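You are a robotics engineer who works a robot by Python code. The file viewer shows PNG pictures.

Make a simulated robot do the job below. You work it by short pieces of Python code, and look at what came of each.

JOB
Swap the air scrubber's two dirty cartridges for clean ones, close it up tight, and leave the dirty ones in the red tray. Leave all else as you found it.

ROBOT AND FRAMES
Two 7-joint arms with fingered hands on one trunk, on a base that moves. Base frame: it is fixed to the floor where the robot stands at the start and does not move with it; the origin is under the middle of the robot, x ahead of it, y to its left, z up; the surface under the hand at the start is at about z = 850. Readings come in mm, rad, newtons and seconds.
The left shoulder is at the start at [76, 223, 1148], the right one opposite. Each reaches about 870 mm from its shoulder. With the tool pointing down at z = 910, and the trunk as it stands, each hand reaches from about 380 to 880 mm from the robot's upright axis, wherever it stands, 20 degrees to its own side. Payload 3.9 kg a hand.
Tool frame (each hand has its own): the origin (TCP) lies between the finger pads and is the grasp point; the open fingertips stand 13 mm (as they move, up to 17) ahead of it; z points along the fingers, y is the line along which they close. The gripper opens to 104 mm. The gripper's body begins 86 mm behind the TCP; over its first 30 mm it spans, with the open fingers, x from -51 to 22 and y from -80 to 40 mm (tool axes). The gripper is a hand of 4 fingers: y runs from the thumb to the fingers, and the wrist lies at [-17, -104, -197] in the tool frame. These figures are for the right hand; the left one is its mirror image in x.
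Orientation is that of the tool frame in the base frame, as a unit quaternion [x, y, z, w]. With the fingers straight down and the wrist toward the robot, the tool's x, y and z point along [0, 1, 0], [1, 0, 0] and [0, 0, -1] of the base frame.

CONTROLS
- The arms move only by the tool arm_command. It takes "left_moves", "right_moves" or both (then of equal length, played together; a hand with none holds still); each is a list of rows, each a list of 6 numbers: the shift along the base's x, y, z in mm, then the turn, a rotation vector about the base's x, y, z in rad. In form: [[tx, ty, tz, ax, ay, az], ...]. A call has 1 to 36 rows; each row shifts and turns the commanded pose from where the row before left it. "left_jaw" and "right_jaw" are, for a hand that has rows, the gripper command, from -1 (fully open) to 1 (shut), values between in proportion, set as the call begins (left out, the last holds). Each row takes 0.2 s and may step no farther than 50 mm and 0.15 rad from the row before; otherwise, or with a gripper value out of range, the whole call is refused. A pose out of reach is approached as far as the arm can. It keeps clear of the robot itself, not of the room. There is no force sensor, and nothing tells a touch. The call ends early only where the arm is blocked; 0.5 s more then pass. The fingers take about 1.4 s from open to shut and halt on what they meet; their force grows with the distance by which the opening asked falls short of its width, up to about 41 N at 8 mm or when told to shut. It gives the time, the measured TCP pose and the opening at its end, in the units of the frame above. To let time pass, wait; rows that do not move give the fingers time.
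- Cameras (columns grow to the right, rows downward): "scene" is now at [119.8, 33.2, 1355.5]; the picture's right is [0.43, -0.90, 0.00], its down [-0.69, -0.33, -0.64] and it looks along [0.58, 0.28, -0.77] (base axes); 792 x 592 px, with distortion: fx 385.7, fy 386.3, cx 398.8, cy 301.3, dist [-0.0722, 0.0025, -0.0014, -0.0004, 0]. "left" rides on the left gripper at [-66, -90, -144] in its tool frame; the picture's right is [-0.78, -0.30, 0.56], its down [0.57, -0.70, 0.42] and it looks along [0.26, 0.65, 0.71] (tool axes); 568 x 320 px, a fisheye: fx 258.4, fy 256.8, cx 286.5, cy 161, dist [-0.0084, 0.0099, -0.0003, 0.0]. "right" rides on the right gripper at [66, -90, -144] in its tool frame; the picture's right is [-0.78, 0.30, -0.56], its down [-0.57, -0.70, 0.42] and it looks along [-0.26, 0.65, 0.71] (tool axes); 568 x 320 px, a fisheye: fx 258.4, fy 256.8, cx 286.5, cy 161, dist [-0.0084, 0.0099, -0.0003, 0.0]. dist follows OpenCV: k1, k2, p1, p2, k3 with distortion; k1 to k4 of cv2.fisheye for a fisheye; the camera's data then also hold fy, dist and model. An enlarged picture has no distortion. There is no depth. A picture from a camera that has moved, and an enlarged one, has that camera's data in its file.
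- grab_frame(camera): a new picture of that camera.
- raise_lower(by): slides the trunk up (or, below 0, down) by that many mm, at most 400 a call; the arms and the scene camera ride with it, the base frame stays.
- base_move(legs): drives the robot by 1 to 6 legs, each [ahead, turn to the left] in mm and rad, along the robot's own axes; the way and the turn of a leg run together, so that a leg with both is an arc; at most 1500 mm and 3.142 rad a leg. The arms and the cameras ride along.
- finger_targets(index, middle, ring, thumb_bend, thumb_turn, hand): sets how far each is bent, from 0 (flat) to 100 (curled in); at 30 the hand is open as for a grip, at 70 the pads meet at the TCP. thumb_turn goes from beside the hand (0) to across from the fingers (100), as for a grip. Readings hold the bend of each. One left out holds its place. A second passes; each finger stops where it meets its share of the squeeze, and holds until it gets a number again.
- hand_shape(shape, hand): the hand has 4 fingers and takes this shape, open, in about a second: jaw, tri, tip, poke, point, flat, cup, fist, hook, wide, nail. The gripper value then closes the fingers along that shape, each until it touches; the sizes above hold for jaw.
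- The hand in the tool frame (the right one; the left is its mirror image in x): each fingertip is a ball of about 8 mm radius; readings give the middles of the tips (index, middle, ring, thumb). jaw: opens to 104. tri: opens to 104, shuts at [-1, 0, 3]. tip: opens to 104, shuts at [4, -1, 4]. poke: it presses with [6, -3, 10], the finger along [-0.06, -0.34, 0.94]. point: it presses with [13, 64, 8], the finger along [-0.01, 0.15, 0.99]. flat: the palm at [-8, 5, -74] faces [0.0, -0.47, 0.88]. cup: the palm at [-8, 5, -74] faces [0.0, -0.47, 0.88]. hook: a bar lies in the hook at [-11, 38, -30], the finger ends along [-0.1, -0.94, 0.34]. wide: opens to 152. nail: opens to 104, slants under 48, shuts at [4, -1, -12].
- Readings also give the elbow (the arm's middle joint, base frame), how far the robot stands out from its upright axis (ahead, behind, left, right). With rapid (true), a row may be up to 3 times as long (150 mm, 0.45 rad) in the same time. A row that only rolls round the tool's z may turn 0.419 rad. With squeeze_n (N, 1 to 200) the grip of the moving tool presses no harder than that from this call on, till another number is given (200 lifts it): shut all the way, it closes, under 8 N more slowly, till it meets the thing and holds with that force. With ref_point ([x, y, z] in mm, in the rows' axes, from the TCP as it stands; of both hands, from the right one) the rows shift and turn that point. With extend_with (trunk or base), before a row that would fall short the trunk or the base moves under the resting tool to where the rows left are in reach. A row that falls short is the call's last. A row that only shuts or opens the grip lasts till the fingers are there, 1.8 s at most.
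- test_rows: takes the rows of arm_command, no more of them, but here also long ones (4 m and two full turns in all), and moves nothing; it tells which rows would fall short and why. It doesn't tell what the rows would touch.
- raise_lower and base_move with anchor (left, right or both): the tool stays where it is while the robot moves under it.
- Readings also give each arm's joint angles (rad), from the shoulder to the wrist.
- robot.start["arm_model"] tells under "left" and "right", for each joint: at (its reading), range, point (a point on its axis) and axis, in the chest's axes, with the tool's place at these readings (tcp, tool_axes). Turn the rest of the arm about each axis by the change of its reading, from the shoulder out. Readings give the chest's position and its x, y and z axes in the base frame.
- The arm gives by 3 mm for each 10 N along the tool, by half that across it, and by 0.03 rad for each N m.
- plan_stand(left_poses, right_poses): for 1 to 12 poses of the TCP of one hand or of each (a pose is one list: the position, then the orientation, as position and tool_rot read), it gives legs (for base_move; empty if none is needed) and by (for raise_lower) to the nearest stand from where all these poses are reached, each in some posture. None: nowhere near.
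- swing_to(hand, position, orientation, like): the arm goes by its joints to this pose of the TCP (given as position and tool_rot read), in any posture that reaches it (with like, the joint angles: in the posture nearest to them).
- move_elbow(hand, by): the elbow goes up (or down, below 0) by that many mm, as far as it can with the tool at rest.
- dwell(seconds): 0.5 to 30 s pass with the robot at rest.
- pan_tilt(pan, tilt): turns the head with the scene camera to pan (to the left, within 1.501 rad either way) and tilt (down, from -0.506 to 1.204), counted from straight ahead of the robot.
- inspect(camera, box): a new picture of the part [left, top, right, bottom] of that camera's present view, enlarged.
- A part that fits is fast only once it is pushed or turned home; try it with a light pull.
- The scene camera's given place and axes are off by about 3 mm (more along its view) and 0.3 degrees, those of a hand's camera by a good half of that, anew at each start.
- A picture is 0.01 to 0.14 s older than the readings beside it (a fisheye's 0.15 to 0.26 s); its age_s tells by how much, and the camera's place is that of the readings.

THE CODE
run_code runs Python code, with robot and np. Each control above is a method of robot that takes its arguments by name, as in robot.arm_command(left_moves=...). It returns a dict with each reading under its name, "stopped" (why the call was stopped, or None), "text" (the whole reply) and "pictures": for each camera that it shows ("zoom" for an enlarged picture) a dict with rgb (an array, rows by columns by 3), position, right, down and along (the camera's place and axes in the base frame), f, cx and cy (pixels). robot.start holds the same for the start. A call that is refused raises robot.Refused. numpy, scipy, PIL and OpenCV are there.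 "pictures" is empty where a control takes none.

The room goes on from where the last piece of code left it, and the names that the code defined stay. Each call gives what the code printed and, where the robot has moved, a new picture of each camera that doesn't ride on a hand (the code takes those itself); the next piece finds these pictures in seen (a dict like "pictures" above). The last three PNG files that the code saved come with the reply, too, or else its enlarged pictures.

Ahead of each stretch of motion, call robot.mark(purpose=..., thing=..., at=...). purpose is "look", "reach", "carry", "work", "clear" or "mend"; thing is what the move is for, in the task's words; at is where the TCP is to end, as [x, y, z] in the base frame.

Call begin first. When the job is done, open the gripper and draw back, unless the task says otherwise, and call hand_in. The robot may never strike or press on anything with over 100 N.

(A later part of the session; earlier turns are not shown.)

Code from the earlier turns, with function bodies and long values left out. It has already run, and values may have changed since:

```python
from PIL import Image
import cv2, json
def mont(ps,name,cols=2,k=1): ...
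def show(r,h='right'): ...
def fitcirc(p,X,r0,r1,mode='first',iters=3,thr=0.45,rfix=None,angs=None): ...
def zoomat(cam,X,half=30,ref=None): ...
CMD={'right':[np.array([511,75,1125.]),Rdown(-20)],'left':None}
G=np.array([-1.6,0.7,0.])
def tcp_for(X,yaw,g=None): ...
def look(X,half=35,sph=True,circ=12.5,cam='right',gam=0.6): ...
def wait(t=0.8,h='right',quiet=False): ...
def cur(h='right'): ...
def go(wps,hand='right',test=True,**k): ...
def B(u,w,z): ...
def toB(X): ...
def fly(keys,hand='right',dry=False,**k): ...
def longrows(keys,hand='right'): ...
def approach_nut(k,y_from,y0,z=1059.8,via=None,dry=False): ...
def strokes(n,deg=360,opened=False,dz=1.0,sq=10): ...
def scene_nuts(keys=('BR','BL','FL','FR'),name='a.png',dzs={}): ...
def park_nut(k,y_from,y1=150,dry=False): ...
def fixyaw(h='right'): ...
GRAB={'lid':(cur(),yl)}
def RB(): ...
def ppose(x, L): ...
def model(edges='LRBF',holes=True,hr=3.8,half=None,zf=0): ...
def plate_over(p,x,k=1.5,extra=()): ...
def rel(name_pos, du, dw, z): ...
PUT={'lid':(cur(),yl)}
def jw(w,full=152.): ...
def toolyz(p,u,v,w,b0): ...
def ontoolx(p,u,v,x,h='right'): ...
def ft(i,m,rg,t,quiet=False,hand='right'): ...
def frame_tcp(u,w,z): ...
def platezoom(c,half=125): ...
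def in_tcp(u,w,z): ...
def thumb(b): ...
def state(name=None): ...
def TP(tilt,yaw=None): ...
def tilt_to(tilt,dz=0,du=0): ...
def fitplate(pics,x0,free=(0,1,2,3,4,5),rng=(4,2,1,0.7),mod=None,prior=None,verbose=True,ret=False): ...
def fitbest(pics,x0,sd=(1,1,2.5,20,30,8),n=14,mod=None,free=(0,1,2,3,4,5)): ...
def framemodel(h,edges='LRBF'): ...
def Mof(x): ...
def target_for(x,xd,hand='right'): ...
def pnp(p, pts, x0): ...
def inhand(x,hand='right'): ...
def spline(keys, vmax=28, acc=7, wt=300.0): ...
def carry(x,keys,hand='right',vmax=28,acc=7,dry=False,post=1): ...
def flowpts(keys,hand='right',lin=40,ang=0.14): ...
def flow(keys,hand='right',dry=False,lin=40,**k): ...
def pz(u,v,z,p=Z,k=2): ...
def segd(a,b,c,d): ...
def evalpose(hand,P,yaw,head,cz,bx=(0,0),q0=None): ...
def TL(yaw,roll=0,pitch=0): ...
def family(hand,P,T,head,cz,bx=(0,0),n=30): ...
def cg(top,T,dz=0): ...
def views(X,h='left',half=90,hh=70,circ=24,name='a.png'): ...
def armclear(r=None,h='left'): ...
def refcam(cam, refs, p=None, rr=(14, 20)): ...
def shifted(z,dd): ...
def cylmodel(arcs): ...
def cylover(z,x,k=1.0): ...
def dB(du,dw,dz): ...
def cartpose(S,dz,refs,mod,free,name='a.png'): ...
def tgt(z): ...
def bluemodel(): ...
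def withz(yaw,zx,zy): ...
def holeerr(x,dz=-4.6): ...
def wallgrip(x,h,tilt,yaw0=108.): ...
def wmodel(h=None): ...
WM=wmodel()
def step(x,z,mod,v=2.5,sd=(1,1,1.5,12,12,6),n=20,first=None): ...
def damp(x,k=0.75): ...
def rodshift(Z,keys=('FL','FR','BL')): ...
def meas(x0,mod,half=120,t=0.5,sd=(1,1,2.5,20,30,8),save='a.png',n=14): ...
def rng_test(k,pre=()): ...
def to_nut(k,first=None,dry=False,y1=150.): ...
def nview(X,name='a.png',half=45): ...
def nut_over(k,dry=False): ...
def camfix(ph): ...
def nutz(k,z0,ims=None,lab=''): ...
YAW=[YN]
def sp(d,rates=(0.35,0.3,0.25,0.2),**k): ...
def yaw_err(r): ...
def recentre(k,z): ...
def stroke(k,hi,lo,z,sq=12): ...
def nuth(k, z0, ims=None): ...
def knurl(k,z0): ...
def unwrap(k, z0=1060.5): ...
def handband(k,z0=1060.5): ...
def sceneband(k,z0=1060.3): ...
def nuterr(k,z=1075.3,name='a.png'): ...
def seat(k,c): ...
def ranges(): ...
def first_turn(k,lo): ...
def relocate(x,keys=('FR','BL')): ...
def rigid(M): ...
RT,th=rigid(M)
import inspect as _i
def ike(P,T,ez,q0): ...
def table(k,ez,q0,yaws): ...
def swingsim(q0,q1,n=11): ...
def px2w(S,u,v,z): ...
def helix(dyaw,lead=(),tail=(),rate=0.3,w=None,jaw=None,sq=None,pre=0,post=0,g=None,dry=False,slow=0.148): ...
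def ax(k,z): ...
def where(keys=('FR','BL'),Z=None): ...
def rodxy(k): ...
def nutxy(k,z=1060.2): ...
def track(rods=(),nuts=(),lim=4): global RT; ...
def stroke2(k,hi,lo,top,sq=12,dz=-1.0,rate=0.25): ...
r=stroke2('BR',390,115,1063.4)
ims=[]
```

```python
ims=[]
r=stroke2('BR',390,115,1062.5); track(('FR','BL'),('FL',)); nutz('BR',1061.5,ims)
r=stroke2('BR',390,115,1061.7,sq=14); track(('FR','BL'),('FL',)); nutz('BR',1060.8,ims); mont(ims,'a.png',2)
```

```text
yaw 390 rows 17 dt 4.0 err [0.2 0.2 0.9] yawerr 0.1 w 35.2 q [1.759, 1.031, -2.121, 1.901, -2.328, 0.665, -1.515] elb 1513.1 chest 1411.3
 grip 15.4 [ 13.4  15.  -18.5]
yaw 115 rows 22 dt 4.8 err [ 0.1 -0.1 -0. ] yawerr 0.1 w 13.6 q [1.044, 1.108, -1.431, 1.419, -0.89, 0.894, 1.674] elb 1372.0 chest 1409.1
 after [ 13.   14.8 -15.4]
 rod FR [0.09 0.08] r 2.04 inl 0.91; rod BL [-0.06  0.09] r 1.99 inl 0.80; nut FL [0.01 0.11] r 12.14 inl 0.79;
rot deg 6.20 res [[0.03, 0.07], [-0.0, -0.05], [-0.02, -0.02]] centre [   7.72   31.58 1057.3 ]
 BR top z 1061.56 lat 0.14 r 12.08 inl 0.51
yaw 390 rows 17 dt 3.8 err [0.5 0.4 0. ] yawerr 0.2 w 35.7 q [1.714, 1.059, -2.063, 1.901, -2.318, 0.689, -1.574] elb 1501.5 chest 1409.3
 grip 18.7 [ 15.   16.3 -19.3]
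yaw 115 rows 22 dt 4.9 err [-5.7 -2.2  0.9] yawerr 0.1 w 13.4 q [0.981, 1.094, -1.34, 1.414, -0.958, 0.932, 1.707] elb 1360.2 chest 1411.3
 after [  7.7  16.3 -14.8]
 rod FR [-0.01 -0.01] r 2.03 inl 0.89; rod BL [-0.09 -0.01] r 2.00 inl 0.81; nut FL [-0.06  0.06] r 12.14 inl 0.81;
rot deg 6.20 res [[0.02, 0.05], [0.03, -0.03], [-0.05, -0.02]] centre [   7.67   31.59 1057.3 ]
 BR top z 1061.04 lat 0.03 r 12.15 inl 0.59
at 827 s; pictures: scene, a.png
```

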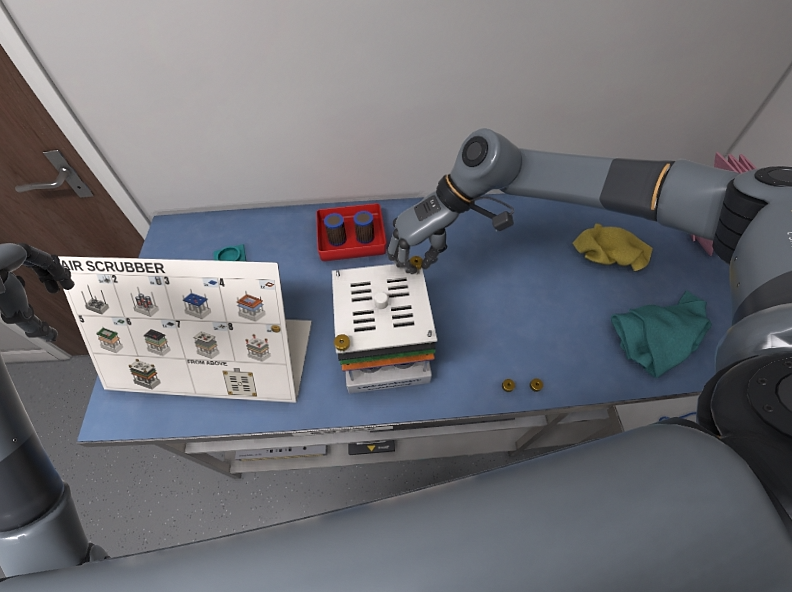

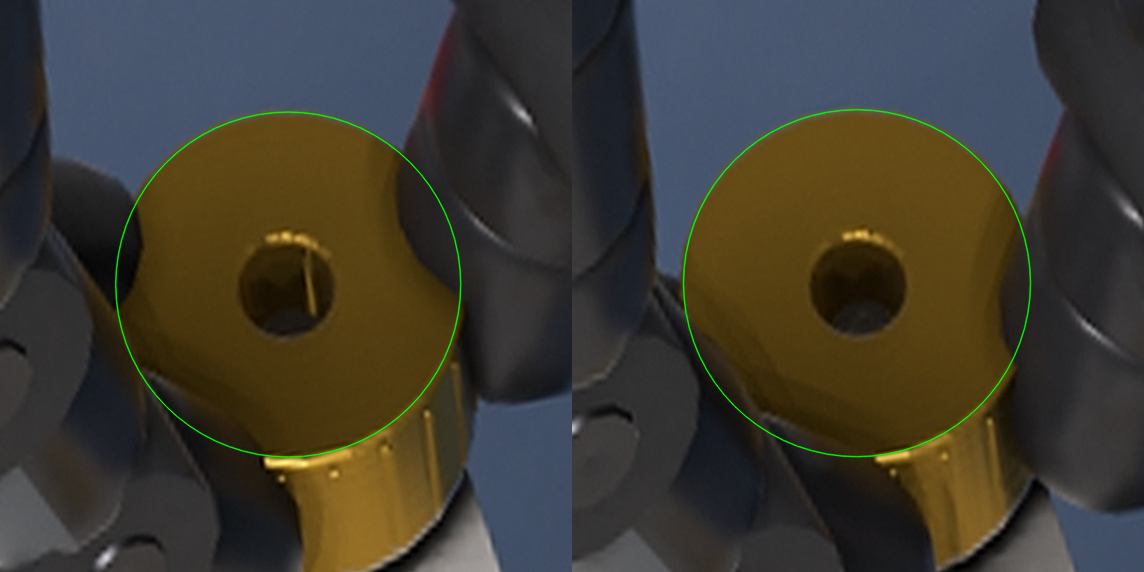

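```python
r=wait(0.5); state()
Z=platezoom(B(7,31,1030),130); Image.fromarray((255*(np.asarray(Z['rgb'])/255.)**0.8).astype(np.uint8)).save('z.png')
p=robot.grab_frame(camera='right')['pictures']['right']; Image.fromarray(cv2.resize(p['rgb'],None,fx=2,fy=2)).save('h.png')
x=meas(np.r_[7.5,31,1046,7,-5,108.],WM); print(x)
```

```text
t 827.7 stop None pos [543.2, 80.9, 1060.7] yaw 115.07 zax [-5.6  6.9] w 14.9 tips [[8.5, 9.9, 2.3], [-10.4, 16.3, 4.2], [-30.3, -5.1, -63.8], [0.4, -16.4, 1.8]] q [0.981, 1.093, -1.34, 1.414, -0.958, 0.93, 1.707] elb [430.7, -281.1, 1360.2] chest [-2.7, -1.2, 1411.3]
[70.0, 64.0, 100.0, 63.0, 100.0] [[  65.56   93.36 1058.5 ]
 [  55.13  110.37 1056.62]
 [  72.14  134.78 1124.39]
 [  89.42  107.07 1058.76]] tcp [  73.36  103.85 1060.7 ] cmd [  72.67  109.67 1059.94]
cam tcp [  70.33  102.76 1059.62] cam in cmd frame [  72.5   -88.34 -143.56]
plate u 7.15 w 30.81 z 1045.48 tiltu 6.3 tiltw -3.9 yaw 105.6 mrad inl 402
[   7.15   30.81 1045.48    6.27   -3.9   105.63]
at 828 s; pictures: scene, z.png, h.png, a.png
```

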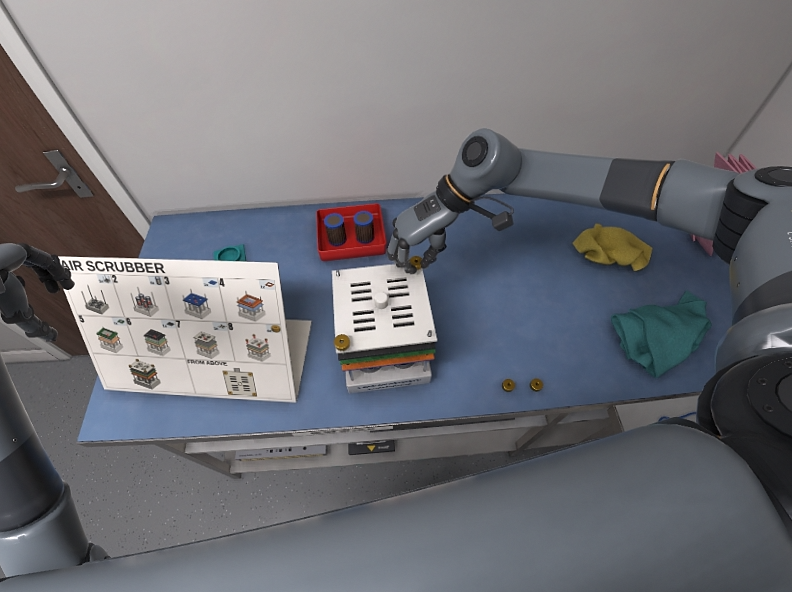

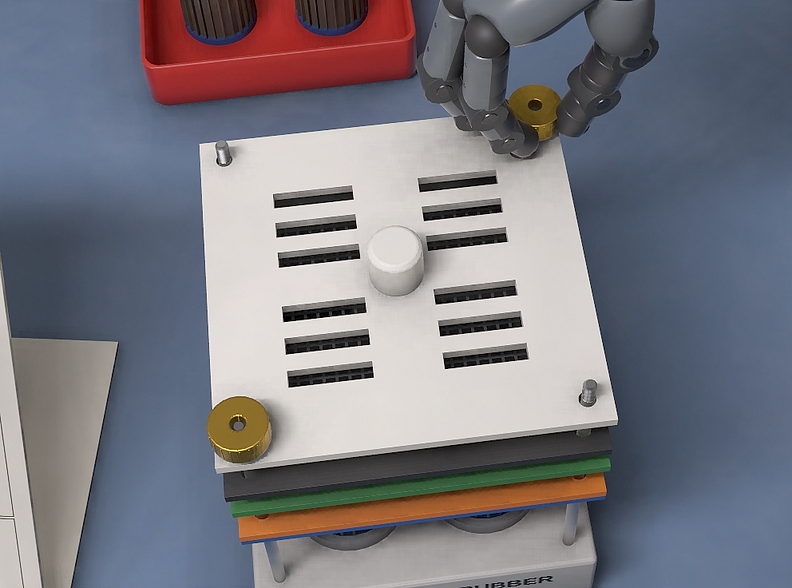

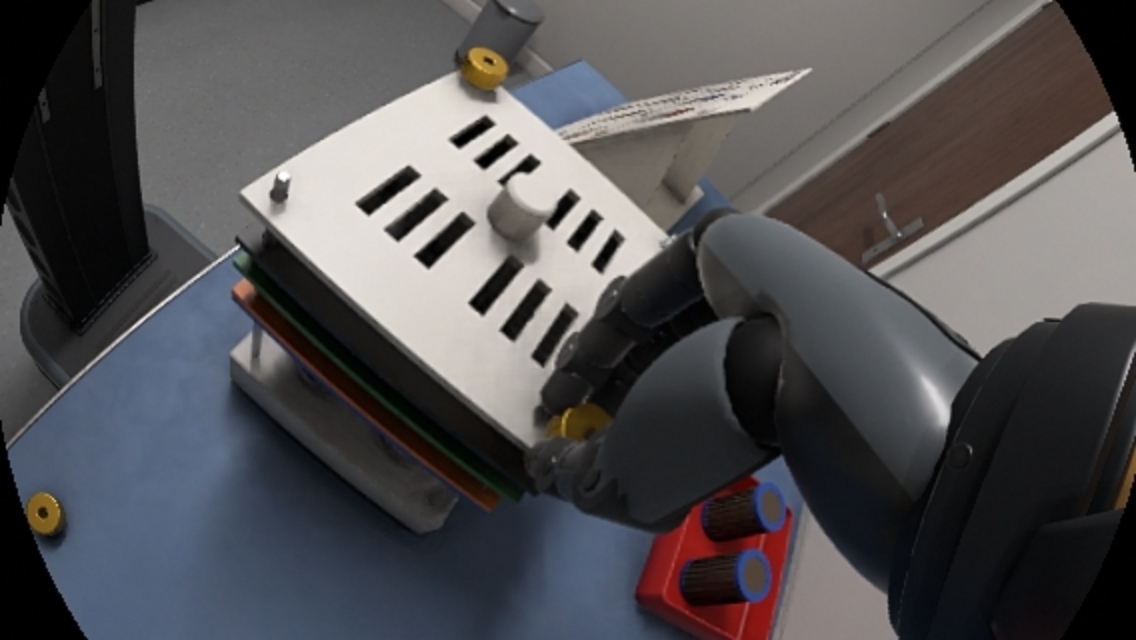

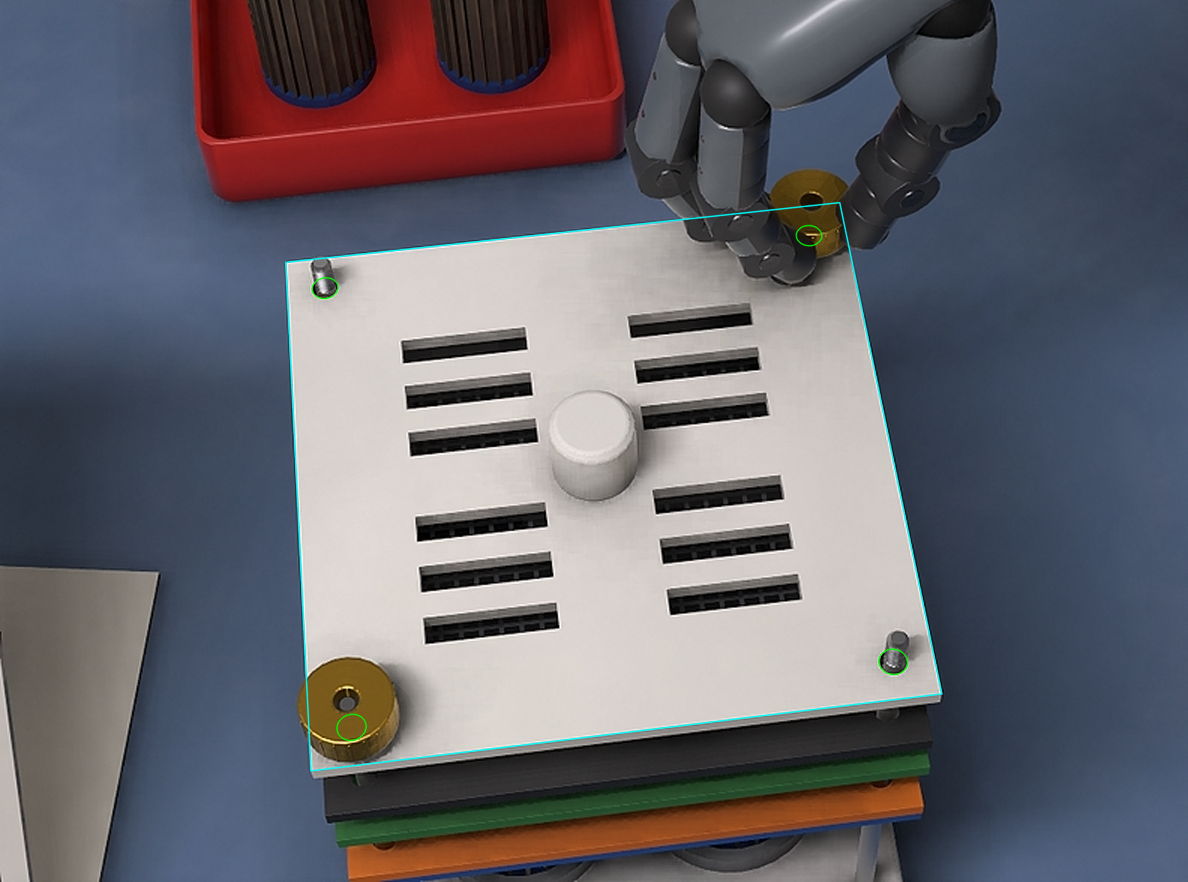

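```python
def regrip(k,hi,top,sq,dz=-1.0):
    z=top+dz; c=cur()+CMD['right'][1]@G
    go([],w=36,quiet=True)
    helix(hi-YAW[0],lead=[np.r_[c[:2],c[2]+8],ax(k,top+15)],tail=[ax(k,top+8),ax(k,z+2),ax(k,z)],rate=0.35)
    r=go([],jaw=1,sq=sq,post=1,quiet=True); w0=r['right_gripper_width']; tp=np.array(r['right_fingertips'])
    print(' grip',w0,tp[[0,1,3],1],r['right_bend'])
    if not(12<w0<23) or abs(tp[0,1]-tp[1,1])>5: raise RuntimeError('odd grip')
    return r
def rolled(r):
    tp=np.array(r['right_fingertips']); b=r['right_bend']; e=np.linalg.norm((np.array(r['right_position'])-cur())[:2])
    print('   tips y',tp[[0,1,3],1],'bend',b[0],b[1],b[3],'off %.1f'%e)
    return (b[0]-b[1]>=4) or e>3.2
def tighten(k,lo,step=46,rate=0.2):
    n=int(np.ceil((YAW[0]-lo)/step)); d=(YAW[0]-lo)/n
    for i in range(n):
        r=helix(-d,rate=rate)
        if rolled(r): print('ROLLED at',YAW[0]); return True
    return False
robot.mark(purpose='work',thing='back right nut, tightening',at=[float(v) for v in tcp_for(ax('BR',1059.6),115)])
r=regrip('BR',390,1061.0,28,dz=-1.3)
hit=tighten('BR',115)
wait(0.5,quiet=True); track(('FR','BL'),('FL',))
```

```text
yaw 390 rows 17 dt 4.0 err [ 0.1  1.3 -0.8] yawerr 0.2 w 36.7 q [1.677, 1.08, -2.023, 1.904, -2.323, 0.703, -1.599] elb 1494.8 chest 1409.0
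 grip 12.5 [  9.3  14.6 -14.4] [70.0, 66.0, 96.0, 64.0, 100.0]
Traceback (most recent call last):
  File "code207", line 20, in <module>
    r=regrip('BR',390,1061.0,28,dz=-1.3)
  File "code207", line 7, in regrip
    if not(12<w0<23) or abs(tp[0,1]-tp[1,1])>5: raise RuntimeError('odd grip')
                                                ^^^^^^^^^^^^^^^^^^^^^^^^^^^^^^
RuntimeError: odd grip
at 835 s; pictures: scene
```

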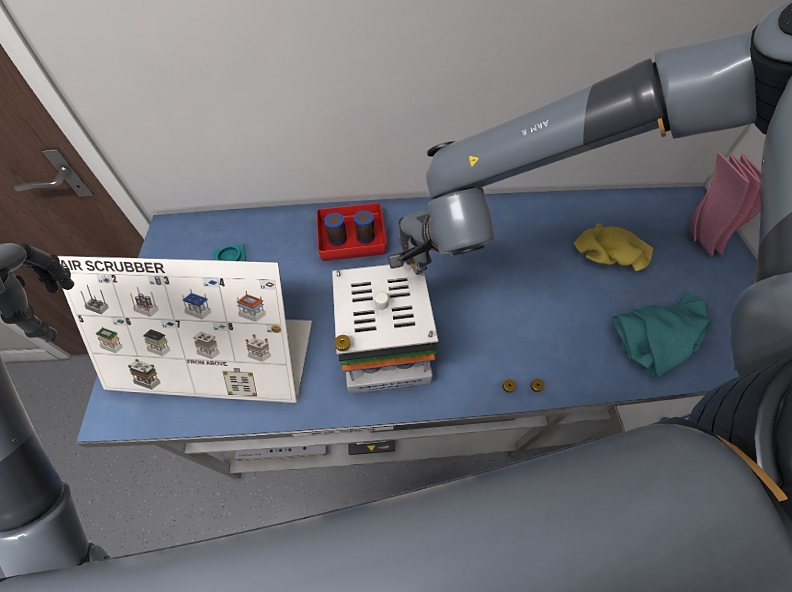

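```python
r=wait(0.5); state(); track(('FR','BL'),('FL',)); nview(ax('BR',1061),'a.png',half=35)
```

```text
t 835.6 stop None pos [546.2, 88.2, 1060.6] yaw 30.26 zax [11.4 -4.2] w 9.3 tips [[7.6, 9.3, 3.3], [-12.0, 13.2, 2.4], [-30.0, -7.2, -61.6], [1.3, -13.7, 1.5]] q [1.676, 1.079, -2.021, 1.906, -2.325, 0.705, -1.595] elb [447.5, -228.9, 1497.2] chest [-1.5, 0.8, 1409.5]
[70.0, 66.0, 99.0, 65.0, 100.0] [[  56.79  114.87 1057.3 ]
 [  74.23  124.61 1058.41]
 [  97.22  110.1  1122.42]
 [  69.86   94.92 1058.98]] tcp [  66.86  108.33 1060.6 ] cmd [  70.27  109.94 1059.7 ]
cam tcp [  65.74  109.25 1058.43] cam in cmd frame [  72.11  -91.27 -142.1 ]
 rod FR [-0.   -0.21] r 2.04 inl 0.87; rod BL [-0.11 -0.14] r 2.00 inl 0.79; nut FL [-0.1  -0.07] r 12.14 inl 0.80;
rot deg 6.19 res [[0.03, 0.08], [0.02, -0.05], [-0.05, -0.03]] centre [   7.61   31.45 1057.3 ]
tool [ 546.85   89.49 1058.43] yaw 30.33 [ 9.94 -5.93] cmd [ 548.5    85.21 1059.7 ]
at 836 s; pictures: scene, a.png
```

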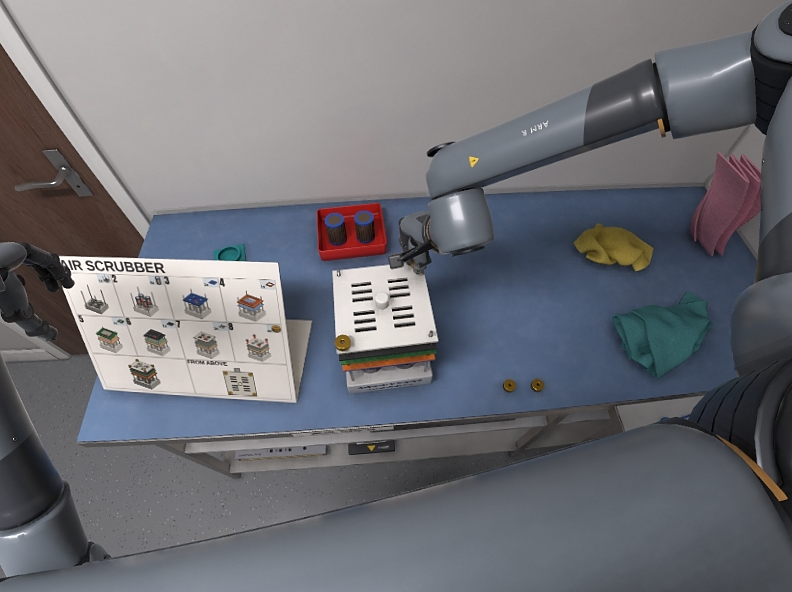

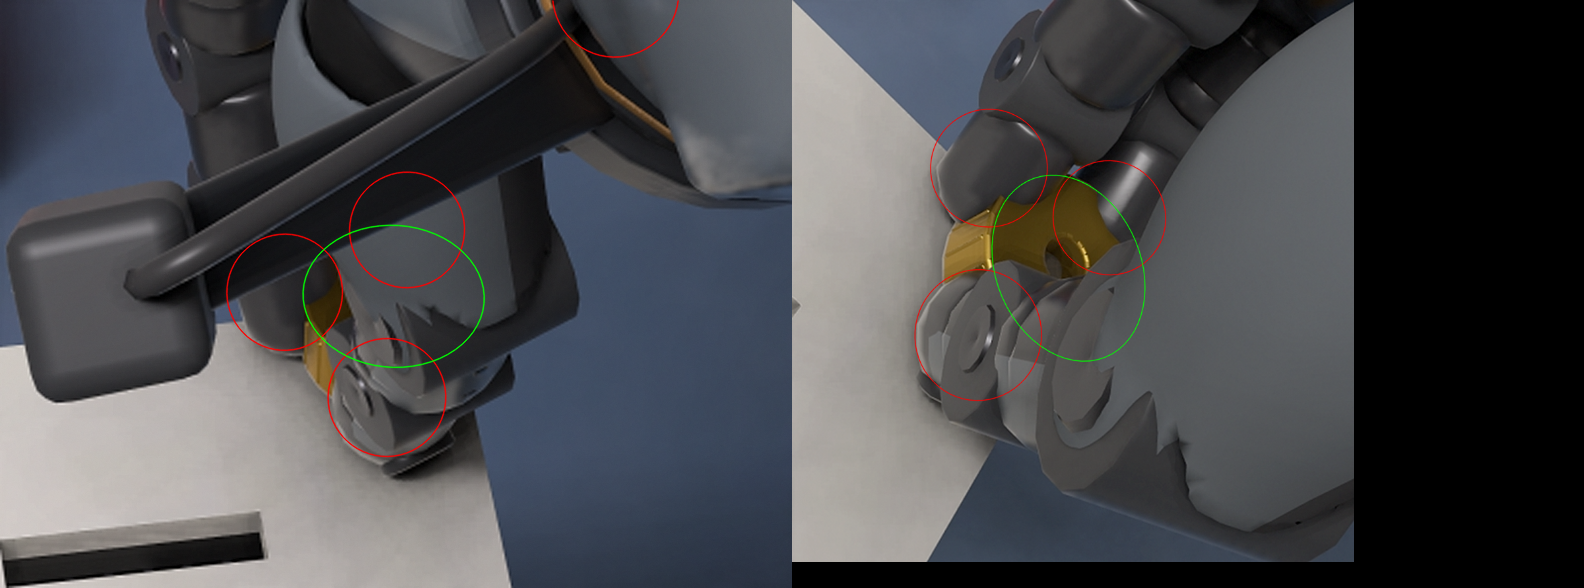

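```python
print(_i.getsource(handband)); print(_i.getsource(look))
def hz(k,top=1060.5,half=22):
    Zh=zoomat('right',ax(k,top-4),half); return (255*(np.asarray(Zh['rgb'])/255.)**0.7).astype(np.uint8)
ims=[hz('BR')]
for d in (9,9,12):
    r=helix(-d,rate=0.16); rolled(r); wait(0.5,quiet=True); ims.append(hz('BR'))
mont([cv2.resize(i,None,fx=700/i.shape[1],fy=700/i.shape[1]) for i in ims],'a.png',2)
```

```text
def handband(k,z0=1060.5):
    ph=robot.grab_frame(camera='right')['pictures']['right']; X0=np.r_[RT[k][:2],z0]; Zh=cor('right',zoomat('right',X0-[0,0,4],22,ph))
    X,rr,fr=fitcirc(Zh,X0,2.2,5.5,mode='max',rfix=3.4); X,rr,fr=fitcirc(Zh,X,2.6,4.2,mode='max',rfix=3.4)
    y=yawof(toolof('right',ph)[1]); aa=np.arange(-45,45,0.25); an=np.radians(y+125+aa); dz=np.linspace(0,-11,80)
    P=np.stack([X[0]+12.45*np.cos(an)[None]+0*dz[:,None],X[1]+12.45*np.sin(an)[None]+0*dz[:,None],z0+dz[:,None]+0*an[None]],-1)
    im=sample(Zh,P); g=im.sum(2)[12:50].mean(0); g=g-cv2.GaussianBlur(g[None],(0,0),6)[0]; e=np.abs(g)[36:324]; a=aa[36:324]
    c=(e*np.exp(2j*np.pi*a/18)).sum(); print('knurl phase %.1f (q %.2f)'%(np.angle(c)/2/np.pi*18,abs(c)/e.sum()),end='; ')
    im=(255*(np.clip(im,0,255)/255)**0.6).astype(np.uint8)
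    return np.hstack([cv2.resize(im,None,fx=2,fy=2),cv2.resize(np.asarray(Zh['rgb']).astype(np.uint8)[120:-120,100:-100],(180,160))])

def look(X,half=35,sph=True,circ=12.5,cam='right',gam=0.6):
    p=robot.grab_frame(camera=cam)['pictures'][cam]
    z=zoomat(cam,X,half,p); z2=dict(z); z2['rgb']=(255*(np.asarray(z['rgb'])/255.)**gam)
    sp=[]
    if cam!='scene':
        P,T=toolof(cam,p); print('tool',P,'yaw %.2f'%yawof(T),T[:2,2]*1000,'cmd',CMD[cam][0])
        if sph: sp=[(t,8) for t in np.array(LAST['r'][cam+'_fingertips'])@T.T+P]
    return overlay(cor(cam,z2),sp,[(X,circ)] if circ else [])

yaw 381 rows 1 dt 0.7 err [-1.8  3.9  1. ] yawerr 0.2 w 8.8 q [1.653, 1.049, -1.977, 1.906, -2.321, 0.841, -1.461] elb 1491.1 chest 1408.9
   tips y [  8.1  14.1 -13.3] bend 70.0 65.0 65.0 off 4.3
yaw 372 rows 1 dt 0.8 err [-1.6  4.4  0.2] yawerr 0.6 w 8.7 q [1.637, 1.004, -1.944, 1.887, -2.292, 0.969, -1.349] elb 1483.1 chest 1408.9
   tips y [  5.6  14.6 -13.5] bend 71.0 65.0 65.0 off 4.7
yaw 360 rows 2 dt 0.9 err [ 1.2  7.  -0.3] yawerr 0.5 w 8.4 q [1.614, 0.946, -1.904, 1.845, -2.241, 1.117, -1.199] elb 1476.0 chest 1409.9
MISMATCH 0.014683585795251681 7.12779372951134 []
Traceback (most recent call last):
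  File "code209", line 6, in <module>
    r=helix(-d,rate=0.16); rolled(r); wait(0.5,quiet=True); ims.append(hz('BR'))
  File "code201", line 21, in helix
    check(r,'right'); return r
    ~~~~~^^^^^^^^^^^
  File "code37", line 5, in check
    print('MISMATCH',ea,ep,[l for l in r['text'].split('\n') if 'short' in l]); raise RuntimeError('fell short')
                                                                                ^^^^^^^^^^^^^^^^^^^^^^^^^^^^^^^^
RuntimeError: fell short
at 839 s; pictures: scene, 1748_zoom.png, 1753_zoom.png, 1758_zoom.png
```

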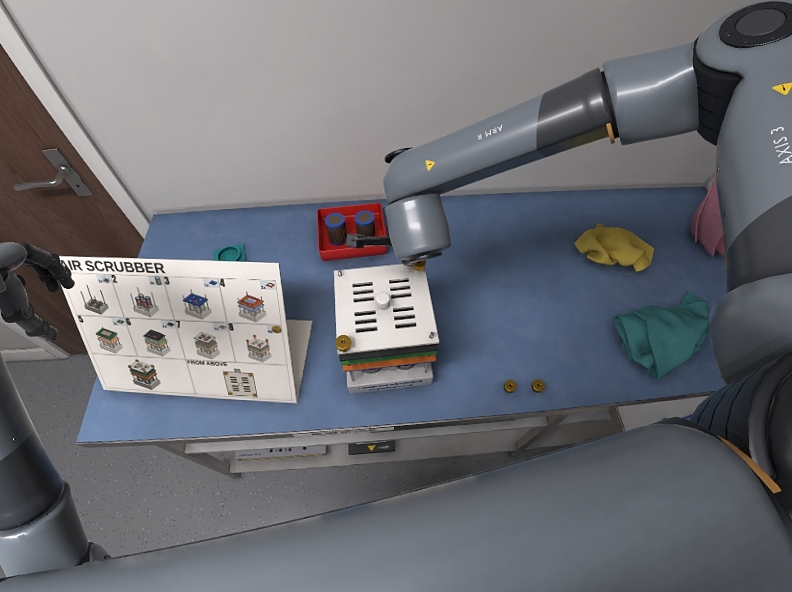

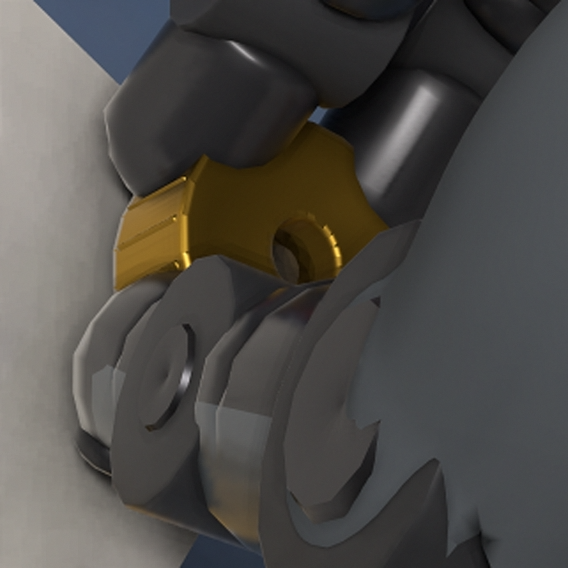

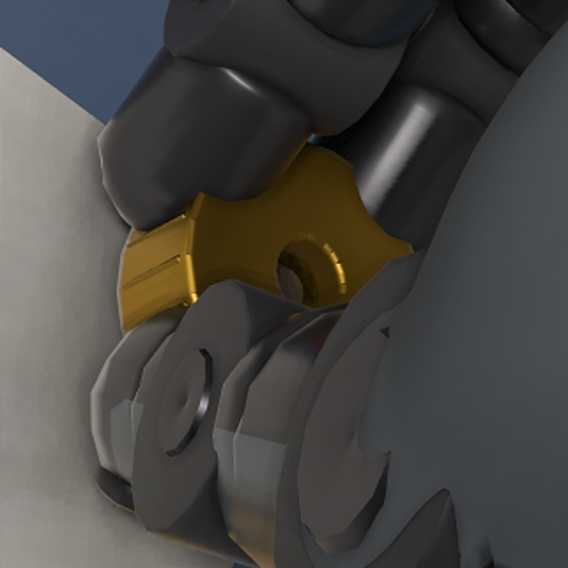

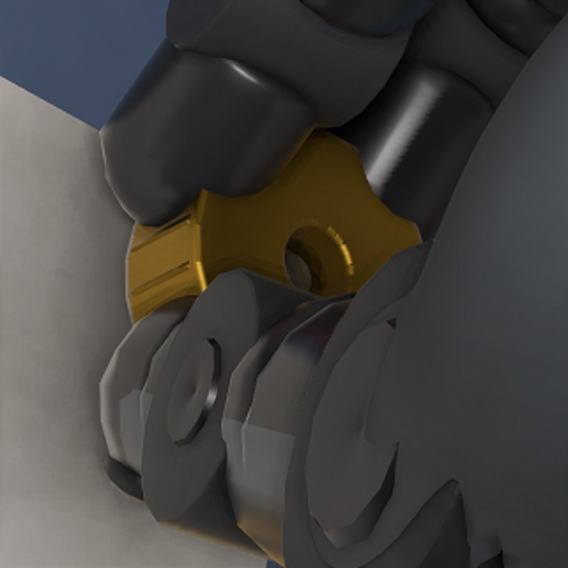

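```python
robot.mark(purpose='clear',thing='back right nut',at=[float(v) for v in tcp_for(ax('BR',1085),YAW[0])])
r=go([],w=36,quiet=True)
r=flow([(cur()+[0,0,25],None,13)],quiet=True); show(r)
wait(0.5,quiet=True); track(('FR','BL'),('FL',))
import types
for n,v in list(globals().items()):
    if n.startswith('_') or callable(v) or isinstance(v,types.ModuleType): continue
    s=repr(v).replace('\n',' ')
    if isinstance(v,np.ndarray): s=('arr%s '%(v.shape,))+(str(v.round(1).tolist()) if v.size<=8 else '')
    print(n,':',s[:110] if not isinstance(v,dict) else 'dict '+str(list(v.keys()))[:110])
```

```text
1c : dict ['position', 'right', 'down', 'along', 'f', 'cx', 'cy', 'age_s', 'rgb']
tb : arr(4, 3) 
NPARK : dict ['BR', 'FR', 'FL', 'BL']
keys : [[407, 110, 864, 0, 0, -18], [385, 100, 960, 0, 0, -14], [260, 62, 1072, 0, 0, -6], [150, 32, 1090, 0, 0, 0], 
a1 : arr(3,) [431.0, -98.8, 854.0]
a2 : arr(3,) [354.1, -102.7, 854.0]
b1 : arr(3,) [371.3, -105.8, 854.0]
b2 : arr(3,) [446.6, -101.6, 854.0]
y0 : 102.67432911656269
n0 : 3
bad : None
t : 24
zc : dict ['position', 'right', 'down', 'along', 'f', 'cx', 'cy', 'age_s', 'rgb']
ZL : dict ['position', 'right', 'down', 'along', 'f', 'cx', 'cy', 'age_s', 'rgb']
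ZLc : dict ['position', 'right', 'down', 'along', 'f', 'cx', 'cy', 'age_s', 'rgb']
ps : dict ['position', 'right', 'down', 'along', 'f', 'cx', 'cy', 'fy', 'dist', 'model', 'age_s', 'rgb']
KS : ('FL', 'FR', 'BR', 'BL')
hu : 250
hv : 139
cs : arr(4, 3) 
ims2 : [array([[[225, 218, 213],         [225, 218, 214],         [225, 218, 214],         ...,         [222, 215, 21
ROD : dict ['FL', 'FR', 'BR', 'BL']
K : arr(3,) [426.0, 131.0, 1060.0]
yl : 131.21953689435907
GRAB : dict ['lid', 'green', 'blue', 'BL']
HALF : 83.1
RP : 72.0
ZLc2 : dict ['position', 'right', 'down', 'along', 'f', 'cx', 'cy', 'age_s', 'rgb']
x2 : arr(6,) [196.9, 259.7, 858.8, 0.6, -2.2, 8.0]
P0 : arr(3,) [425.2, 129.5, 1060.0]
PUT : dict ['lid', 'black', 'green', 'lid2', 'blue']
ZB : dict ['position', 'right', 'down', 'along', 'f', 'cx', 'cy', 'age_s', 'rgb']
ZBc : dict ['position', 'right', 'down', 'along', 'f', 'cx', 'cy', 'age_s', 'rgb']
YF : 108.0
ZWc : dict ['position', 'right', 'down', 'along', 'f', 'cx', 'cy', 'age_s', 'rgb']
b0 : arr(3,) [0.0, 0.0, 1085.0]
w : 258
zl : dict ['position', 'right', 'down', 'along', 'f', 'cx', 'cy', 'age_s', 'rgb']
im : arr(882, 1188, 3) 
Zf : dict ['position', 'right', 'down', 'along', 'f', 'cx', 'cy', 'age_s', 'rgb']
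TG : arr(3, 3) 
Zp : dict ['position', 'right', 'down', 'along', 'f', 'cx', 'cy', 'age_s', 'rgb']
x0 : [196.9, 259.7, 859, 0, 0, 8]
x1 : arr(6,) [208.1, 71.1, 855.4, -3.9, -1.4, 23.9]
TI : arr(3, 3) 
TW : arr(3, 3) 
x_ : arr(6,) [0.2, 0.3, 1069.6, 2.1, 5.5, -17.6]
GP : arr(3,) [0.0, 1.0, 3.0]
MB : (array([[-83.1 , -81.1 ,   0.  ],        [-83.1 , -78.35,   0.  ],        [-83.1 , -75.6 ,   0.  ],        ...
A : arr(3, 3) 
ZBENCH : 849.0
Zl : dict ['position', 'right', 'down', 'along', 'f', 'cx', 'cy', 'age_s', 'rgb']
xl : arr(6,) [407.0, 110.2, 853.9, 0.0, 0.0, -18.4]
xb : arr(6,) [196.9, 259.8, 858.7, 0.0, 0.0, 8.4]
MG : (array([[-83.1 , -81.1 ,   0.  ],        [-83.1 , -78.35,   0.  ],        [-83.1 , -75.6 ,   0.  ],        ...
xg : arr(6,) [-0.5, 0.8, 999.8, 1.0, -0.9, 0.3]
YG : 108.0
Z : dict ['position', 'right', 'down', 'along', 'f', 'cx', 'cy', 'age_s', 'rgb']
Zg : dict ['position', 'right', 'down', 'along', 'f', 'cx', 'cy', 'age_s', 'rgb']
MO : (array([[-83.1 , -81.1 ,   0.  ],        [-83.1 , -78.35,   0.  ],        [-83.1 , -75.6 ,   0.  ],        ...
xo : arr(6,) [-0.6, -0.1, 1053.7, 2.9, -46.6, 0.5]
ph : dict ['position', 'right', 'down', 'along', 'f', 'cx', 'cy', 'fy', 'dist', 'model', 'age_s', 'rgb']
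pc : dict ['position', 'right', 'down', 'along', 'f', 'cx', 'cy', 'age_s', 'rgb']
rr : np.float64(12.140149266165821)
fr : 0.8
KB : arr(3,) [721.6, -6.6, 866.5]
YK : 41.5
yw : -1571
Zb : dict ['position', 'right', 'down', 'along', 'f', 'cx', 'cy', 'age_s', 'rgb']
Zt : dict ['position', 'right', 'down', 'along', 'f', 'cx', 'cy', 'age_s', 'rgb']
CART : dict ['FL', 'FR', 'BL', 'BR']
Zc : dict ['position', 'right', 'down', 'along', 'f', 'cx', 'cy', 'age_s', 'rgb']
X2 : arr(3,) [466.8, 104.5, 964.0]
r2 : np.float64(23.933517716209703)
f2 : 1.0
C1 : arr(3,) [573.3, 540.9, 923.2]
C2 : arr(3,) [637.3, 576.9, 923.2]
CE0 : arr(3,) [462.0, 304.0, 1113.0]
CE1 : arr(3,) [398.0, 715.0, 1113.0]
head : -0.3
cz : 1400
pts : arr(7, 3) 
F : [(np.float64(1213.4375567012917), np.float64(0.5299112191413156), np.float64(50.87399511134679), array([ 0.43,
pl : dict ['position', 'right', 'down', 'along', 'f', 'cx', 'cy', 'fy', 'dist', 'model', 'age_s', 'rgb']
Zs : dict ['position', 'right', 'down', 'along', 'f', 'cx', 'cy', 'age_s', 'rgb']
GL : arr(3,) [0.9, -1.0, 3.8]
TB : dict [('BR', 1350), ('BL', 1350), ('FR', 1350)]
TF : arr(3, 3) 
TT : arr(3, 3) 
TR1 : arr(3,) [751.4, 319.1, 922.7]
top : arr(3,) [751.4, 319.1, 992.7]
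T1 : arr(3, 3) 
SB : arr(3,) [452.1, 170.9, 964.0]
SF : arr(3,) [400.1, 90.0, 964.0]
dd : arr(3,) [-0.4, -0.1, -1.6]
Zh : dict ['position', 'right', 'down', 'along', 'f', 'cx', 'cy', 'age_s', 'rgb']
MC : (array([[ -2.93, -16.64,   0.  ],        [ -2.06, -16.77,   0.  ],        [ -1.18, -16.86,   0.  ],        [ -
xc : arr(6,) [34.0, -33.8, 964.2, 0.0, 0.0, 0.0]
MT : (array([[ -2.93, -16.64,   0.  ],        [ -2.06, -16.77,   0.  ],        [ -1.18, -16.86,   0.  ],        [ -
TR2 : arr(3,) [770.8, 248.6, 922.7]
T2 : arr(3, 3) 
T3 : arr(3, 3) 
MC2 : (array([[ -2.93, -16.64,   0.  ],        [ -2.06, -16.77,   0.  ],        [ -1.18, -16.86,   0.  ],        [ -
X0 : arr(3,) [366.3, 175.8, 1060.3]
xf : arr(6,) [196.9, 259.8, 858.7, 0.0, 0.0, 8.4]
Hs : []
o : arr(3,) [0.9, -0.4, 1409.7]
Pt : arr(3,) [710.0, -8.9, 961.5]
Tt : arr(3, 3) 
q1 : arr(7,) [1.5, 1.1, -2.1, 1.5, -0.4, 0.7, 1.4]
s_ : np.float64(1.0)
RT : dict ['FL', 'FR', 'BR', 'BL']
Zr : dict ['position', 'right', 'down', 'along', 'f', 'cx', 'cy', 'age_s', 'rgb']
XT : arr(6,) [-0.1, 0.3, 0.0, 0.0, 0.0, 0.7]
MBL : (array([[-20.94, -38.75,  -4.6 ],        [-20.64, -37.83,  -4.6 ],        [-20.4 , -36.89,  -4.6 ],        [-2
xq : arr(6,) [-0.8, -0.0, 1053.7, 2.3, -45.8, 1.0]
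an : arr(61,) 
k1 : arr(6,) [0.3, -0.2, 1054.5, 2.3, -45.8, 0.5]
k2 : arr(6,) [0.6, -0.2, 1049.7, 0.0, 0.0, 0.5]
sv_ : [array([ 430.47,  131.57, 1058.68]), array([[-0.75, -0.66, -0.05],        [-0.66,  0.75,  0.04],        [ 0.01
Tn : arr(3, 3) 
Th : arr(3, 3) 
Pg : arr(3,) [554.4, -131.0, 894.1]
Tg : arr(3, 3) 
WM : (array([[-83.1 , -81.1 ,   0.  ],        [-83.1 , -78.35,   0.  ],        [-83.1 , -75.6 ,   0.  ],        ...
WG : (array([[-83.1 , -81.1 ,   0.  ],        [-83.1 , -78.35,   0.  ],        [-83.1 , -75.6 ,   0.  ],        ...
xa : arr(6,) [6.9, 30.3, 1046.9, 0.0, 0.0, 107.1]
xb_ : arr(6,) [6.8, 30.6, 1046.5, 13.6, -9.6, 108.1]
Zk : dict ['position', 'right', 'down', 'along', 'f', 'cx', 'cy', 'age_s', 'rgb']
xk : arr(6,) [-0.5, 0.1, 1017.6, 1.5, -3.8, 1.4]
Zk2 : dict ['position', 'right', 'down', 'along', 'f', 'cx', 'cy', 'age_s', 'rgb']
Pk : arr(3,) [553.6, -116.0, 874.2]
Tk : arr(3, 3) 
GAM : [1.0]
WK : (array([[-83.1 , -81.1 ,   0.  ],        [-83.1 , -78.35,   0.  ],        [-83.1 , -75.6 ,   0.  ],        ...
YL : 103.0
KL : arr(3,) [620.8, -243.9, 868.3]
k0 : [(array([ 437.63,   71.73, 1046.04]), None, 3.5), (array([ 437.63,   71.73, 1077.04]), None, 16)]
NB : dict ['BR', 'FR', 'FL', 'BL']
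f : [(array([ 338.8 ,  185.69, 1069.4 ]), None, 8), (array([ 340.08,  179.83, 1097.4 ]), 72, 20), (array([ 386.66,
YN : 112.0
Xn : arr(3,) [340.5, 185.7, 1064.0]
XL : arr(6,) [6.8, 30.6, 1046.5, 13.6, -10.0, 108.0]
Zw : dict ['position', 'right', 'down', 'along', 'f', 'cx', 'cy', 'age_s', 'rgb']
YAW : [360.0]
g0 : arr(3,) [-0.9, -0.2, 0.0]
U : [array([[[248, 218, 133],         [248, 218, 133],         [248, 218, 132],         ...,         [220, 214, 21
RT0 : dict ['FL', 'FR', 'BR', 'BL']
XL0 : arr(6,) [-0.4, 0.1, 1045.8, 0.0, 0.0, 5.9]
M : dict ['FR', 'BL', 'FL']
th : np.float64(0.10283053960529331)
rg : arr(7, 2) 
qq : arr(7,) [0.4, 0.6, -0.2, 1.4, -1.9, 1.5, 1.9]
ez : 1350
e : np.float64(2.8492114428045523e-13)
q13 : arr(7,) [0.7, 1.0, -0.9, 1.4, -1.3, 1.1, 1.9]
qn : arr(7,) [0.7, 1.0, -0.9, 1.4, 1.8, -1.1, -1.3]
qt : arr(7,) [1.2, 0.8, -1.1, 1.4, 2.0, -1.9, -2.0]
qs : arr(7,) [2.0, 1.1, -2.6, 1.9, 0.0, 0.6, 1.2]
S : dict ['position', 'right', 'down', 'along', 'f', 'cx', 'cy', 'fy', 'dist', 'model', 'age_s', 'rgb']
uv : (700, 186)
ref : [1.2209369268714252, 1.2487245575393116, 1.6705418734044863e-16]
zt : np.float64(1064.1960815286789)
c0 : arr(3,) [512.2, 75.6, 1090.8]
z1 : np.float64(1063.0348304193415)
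at 842 s; pictures: scene, 1767_zoom.png, 1769_zoom.png, 1771_zoom.png
```

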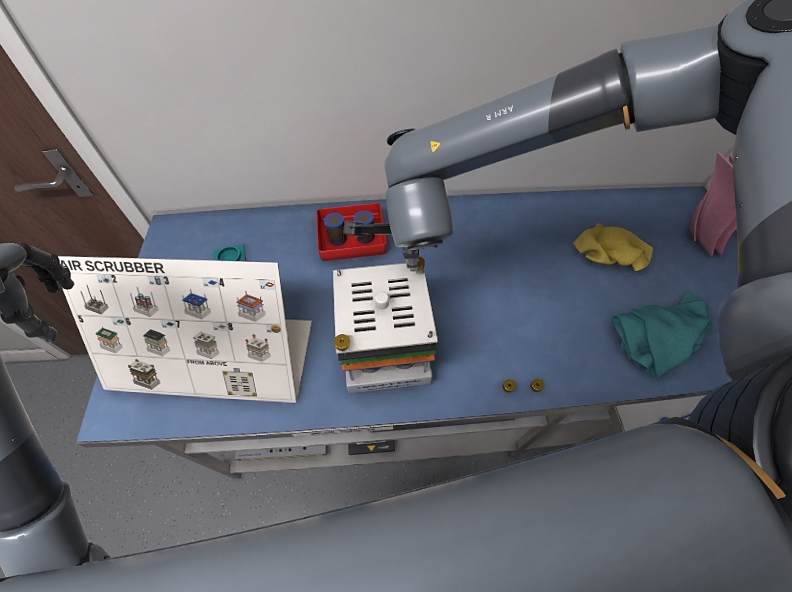

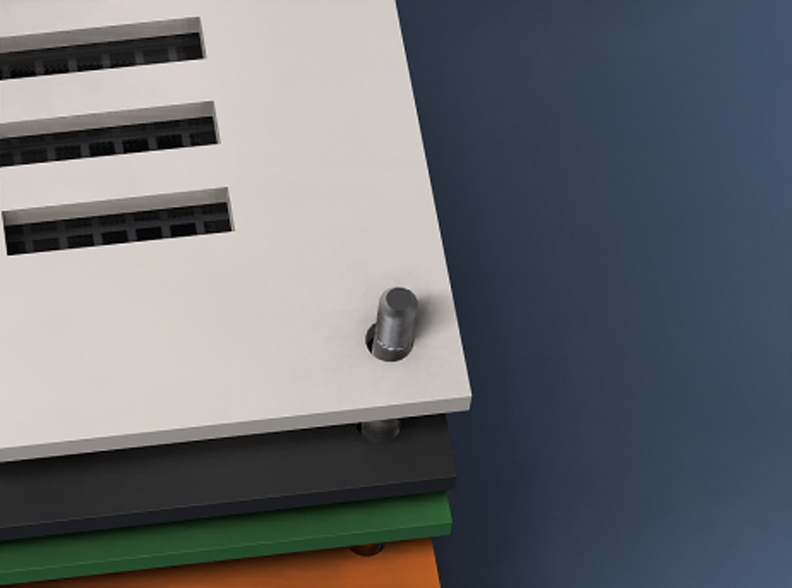

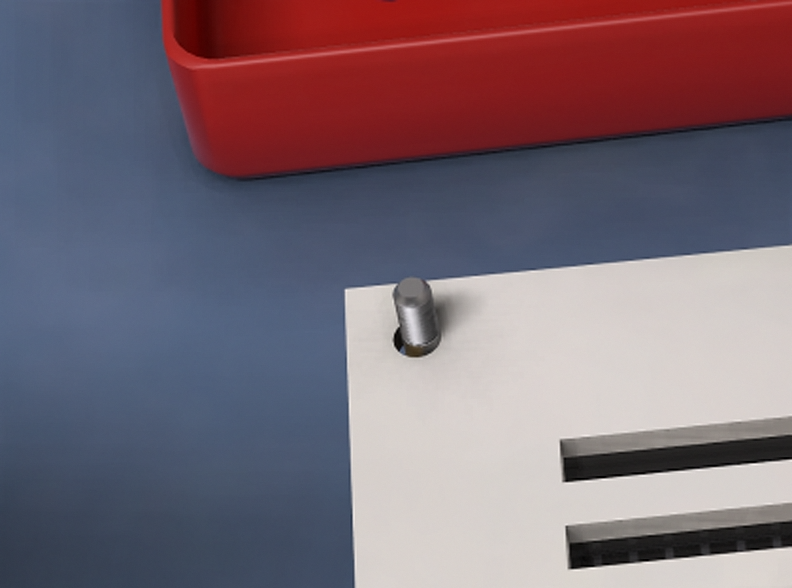

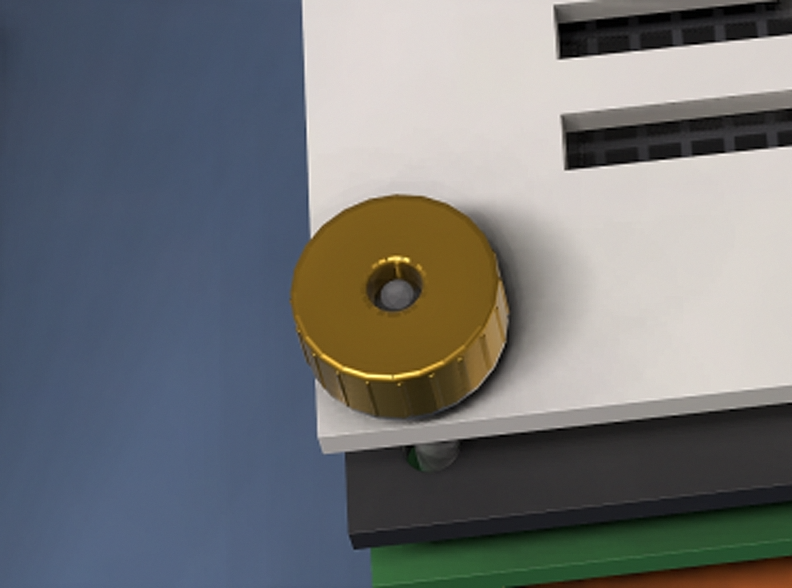

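```python
print({k:toB(v).round(2) for k,v in RT.items()})
pics={}
def collect(n,v,d=0):
    if isinstance(v,dict):
        if 'rgb' in v and 'position' in v: pics[n]=v
        elif d<3:
            for k_,u in v.items(): collect(n+'.'+str(k_),u,d+1)
    elif isinstance(v,(list,tuple)) and d<2 and len(v)<30:
        for i,u in enumerate(v): collect(n+'.%d'%i,u,d+1)
for n,v in list(globals().items()):
    if not n.startswith('_') and n!='pics': collect(n,v)
collect('start',robot.start)
print(len(pics)); 
tiles=[]
for n,v in pics.items():
    im=cv2.resize(np.clip(np.asarray(v['rgb']),0,255).astype(np.uint8),(220,165)); cv2.putText(im,n[:22],(2,14),0,0.5,(0,255,0),1); tiles.append(im)
mont(tiles,'a.png',8)
print(GRAB['lid'],PUT['lid'])
```

```text
{'FL': array([ -56.38,  -47.55, 1057.3 ]), 'FR': array([  87.07,  -33.37, 1057.3 ]), 'BR': array([  73.1 ,  110.09, 1057.3 ]), 'BL': array([ -70.42,   95.88, 1057.3 ])}
62
(array([ 425.2 ,  129.47, 1060.  ]), 131.21953689435907) (array([ 578.65, -236.24,  867.5 ]), 131.21953689435907)
at 842 s; pictures: a.png
```

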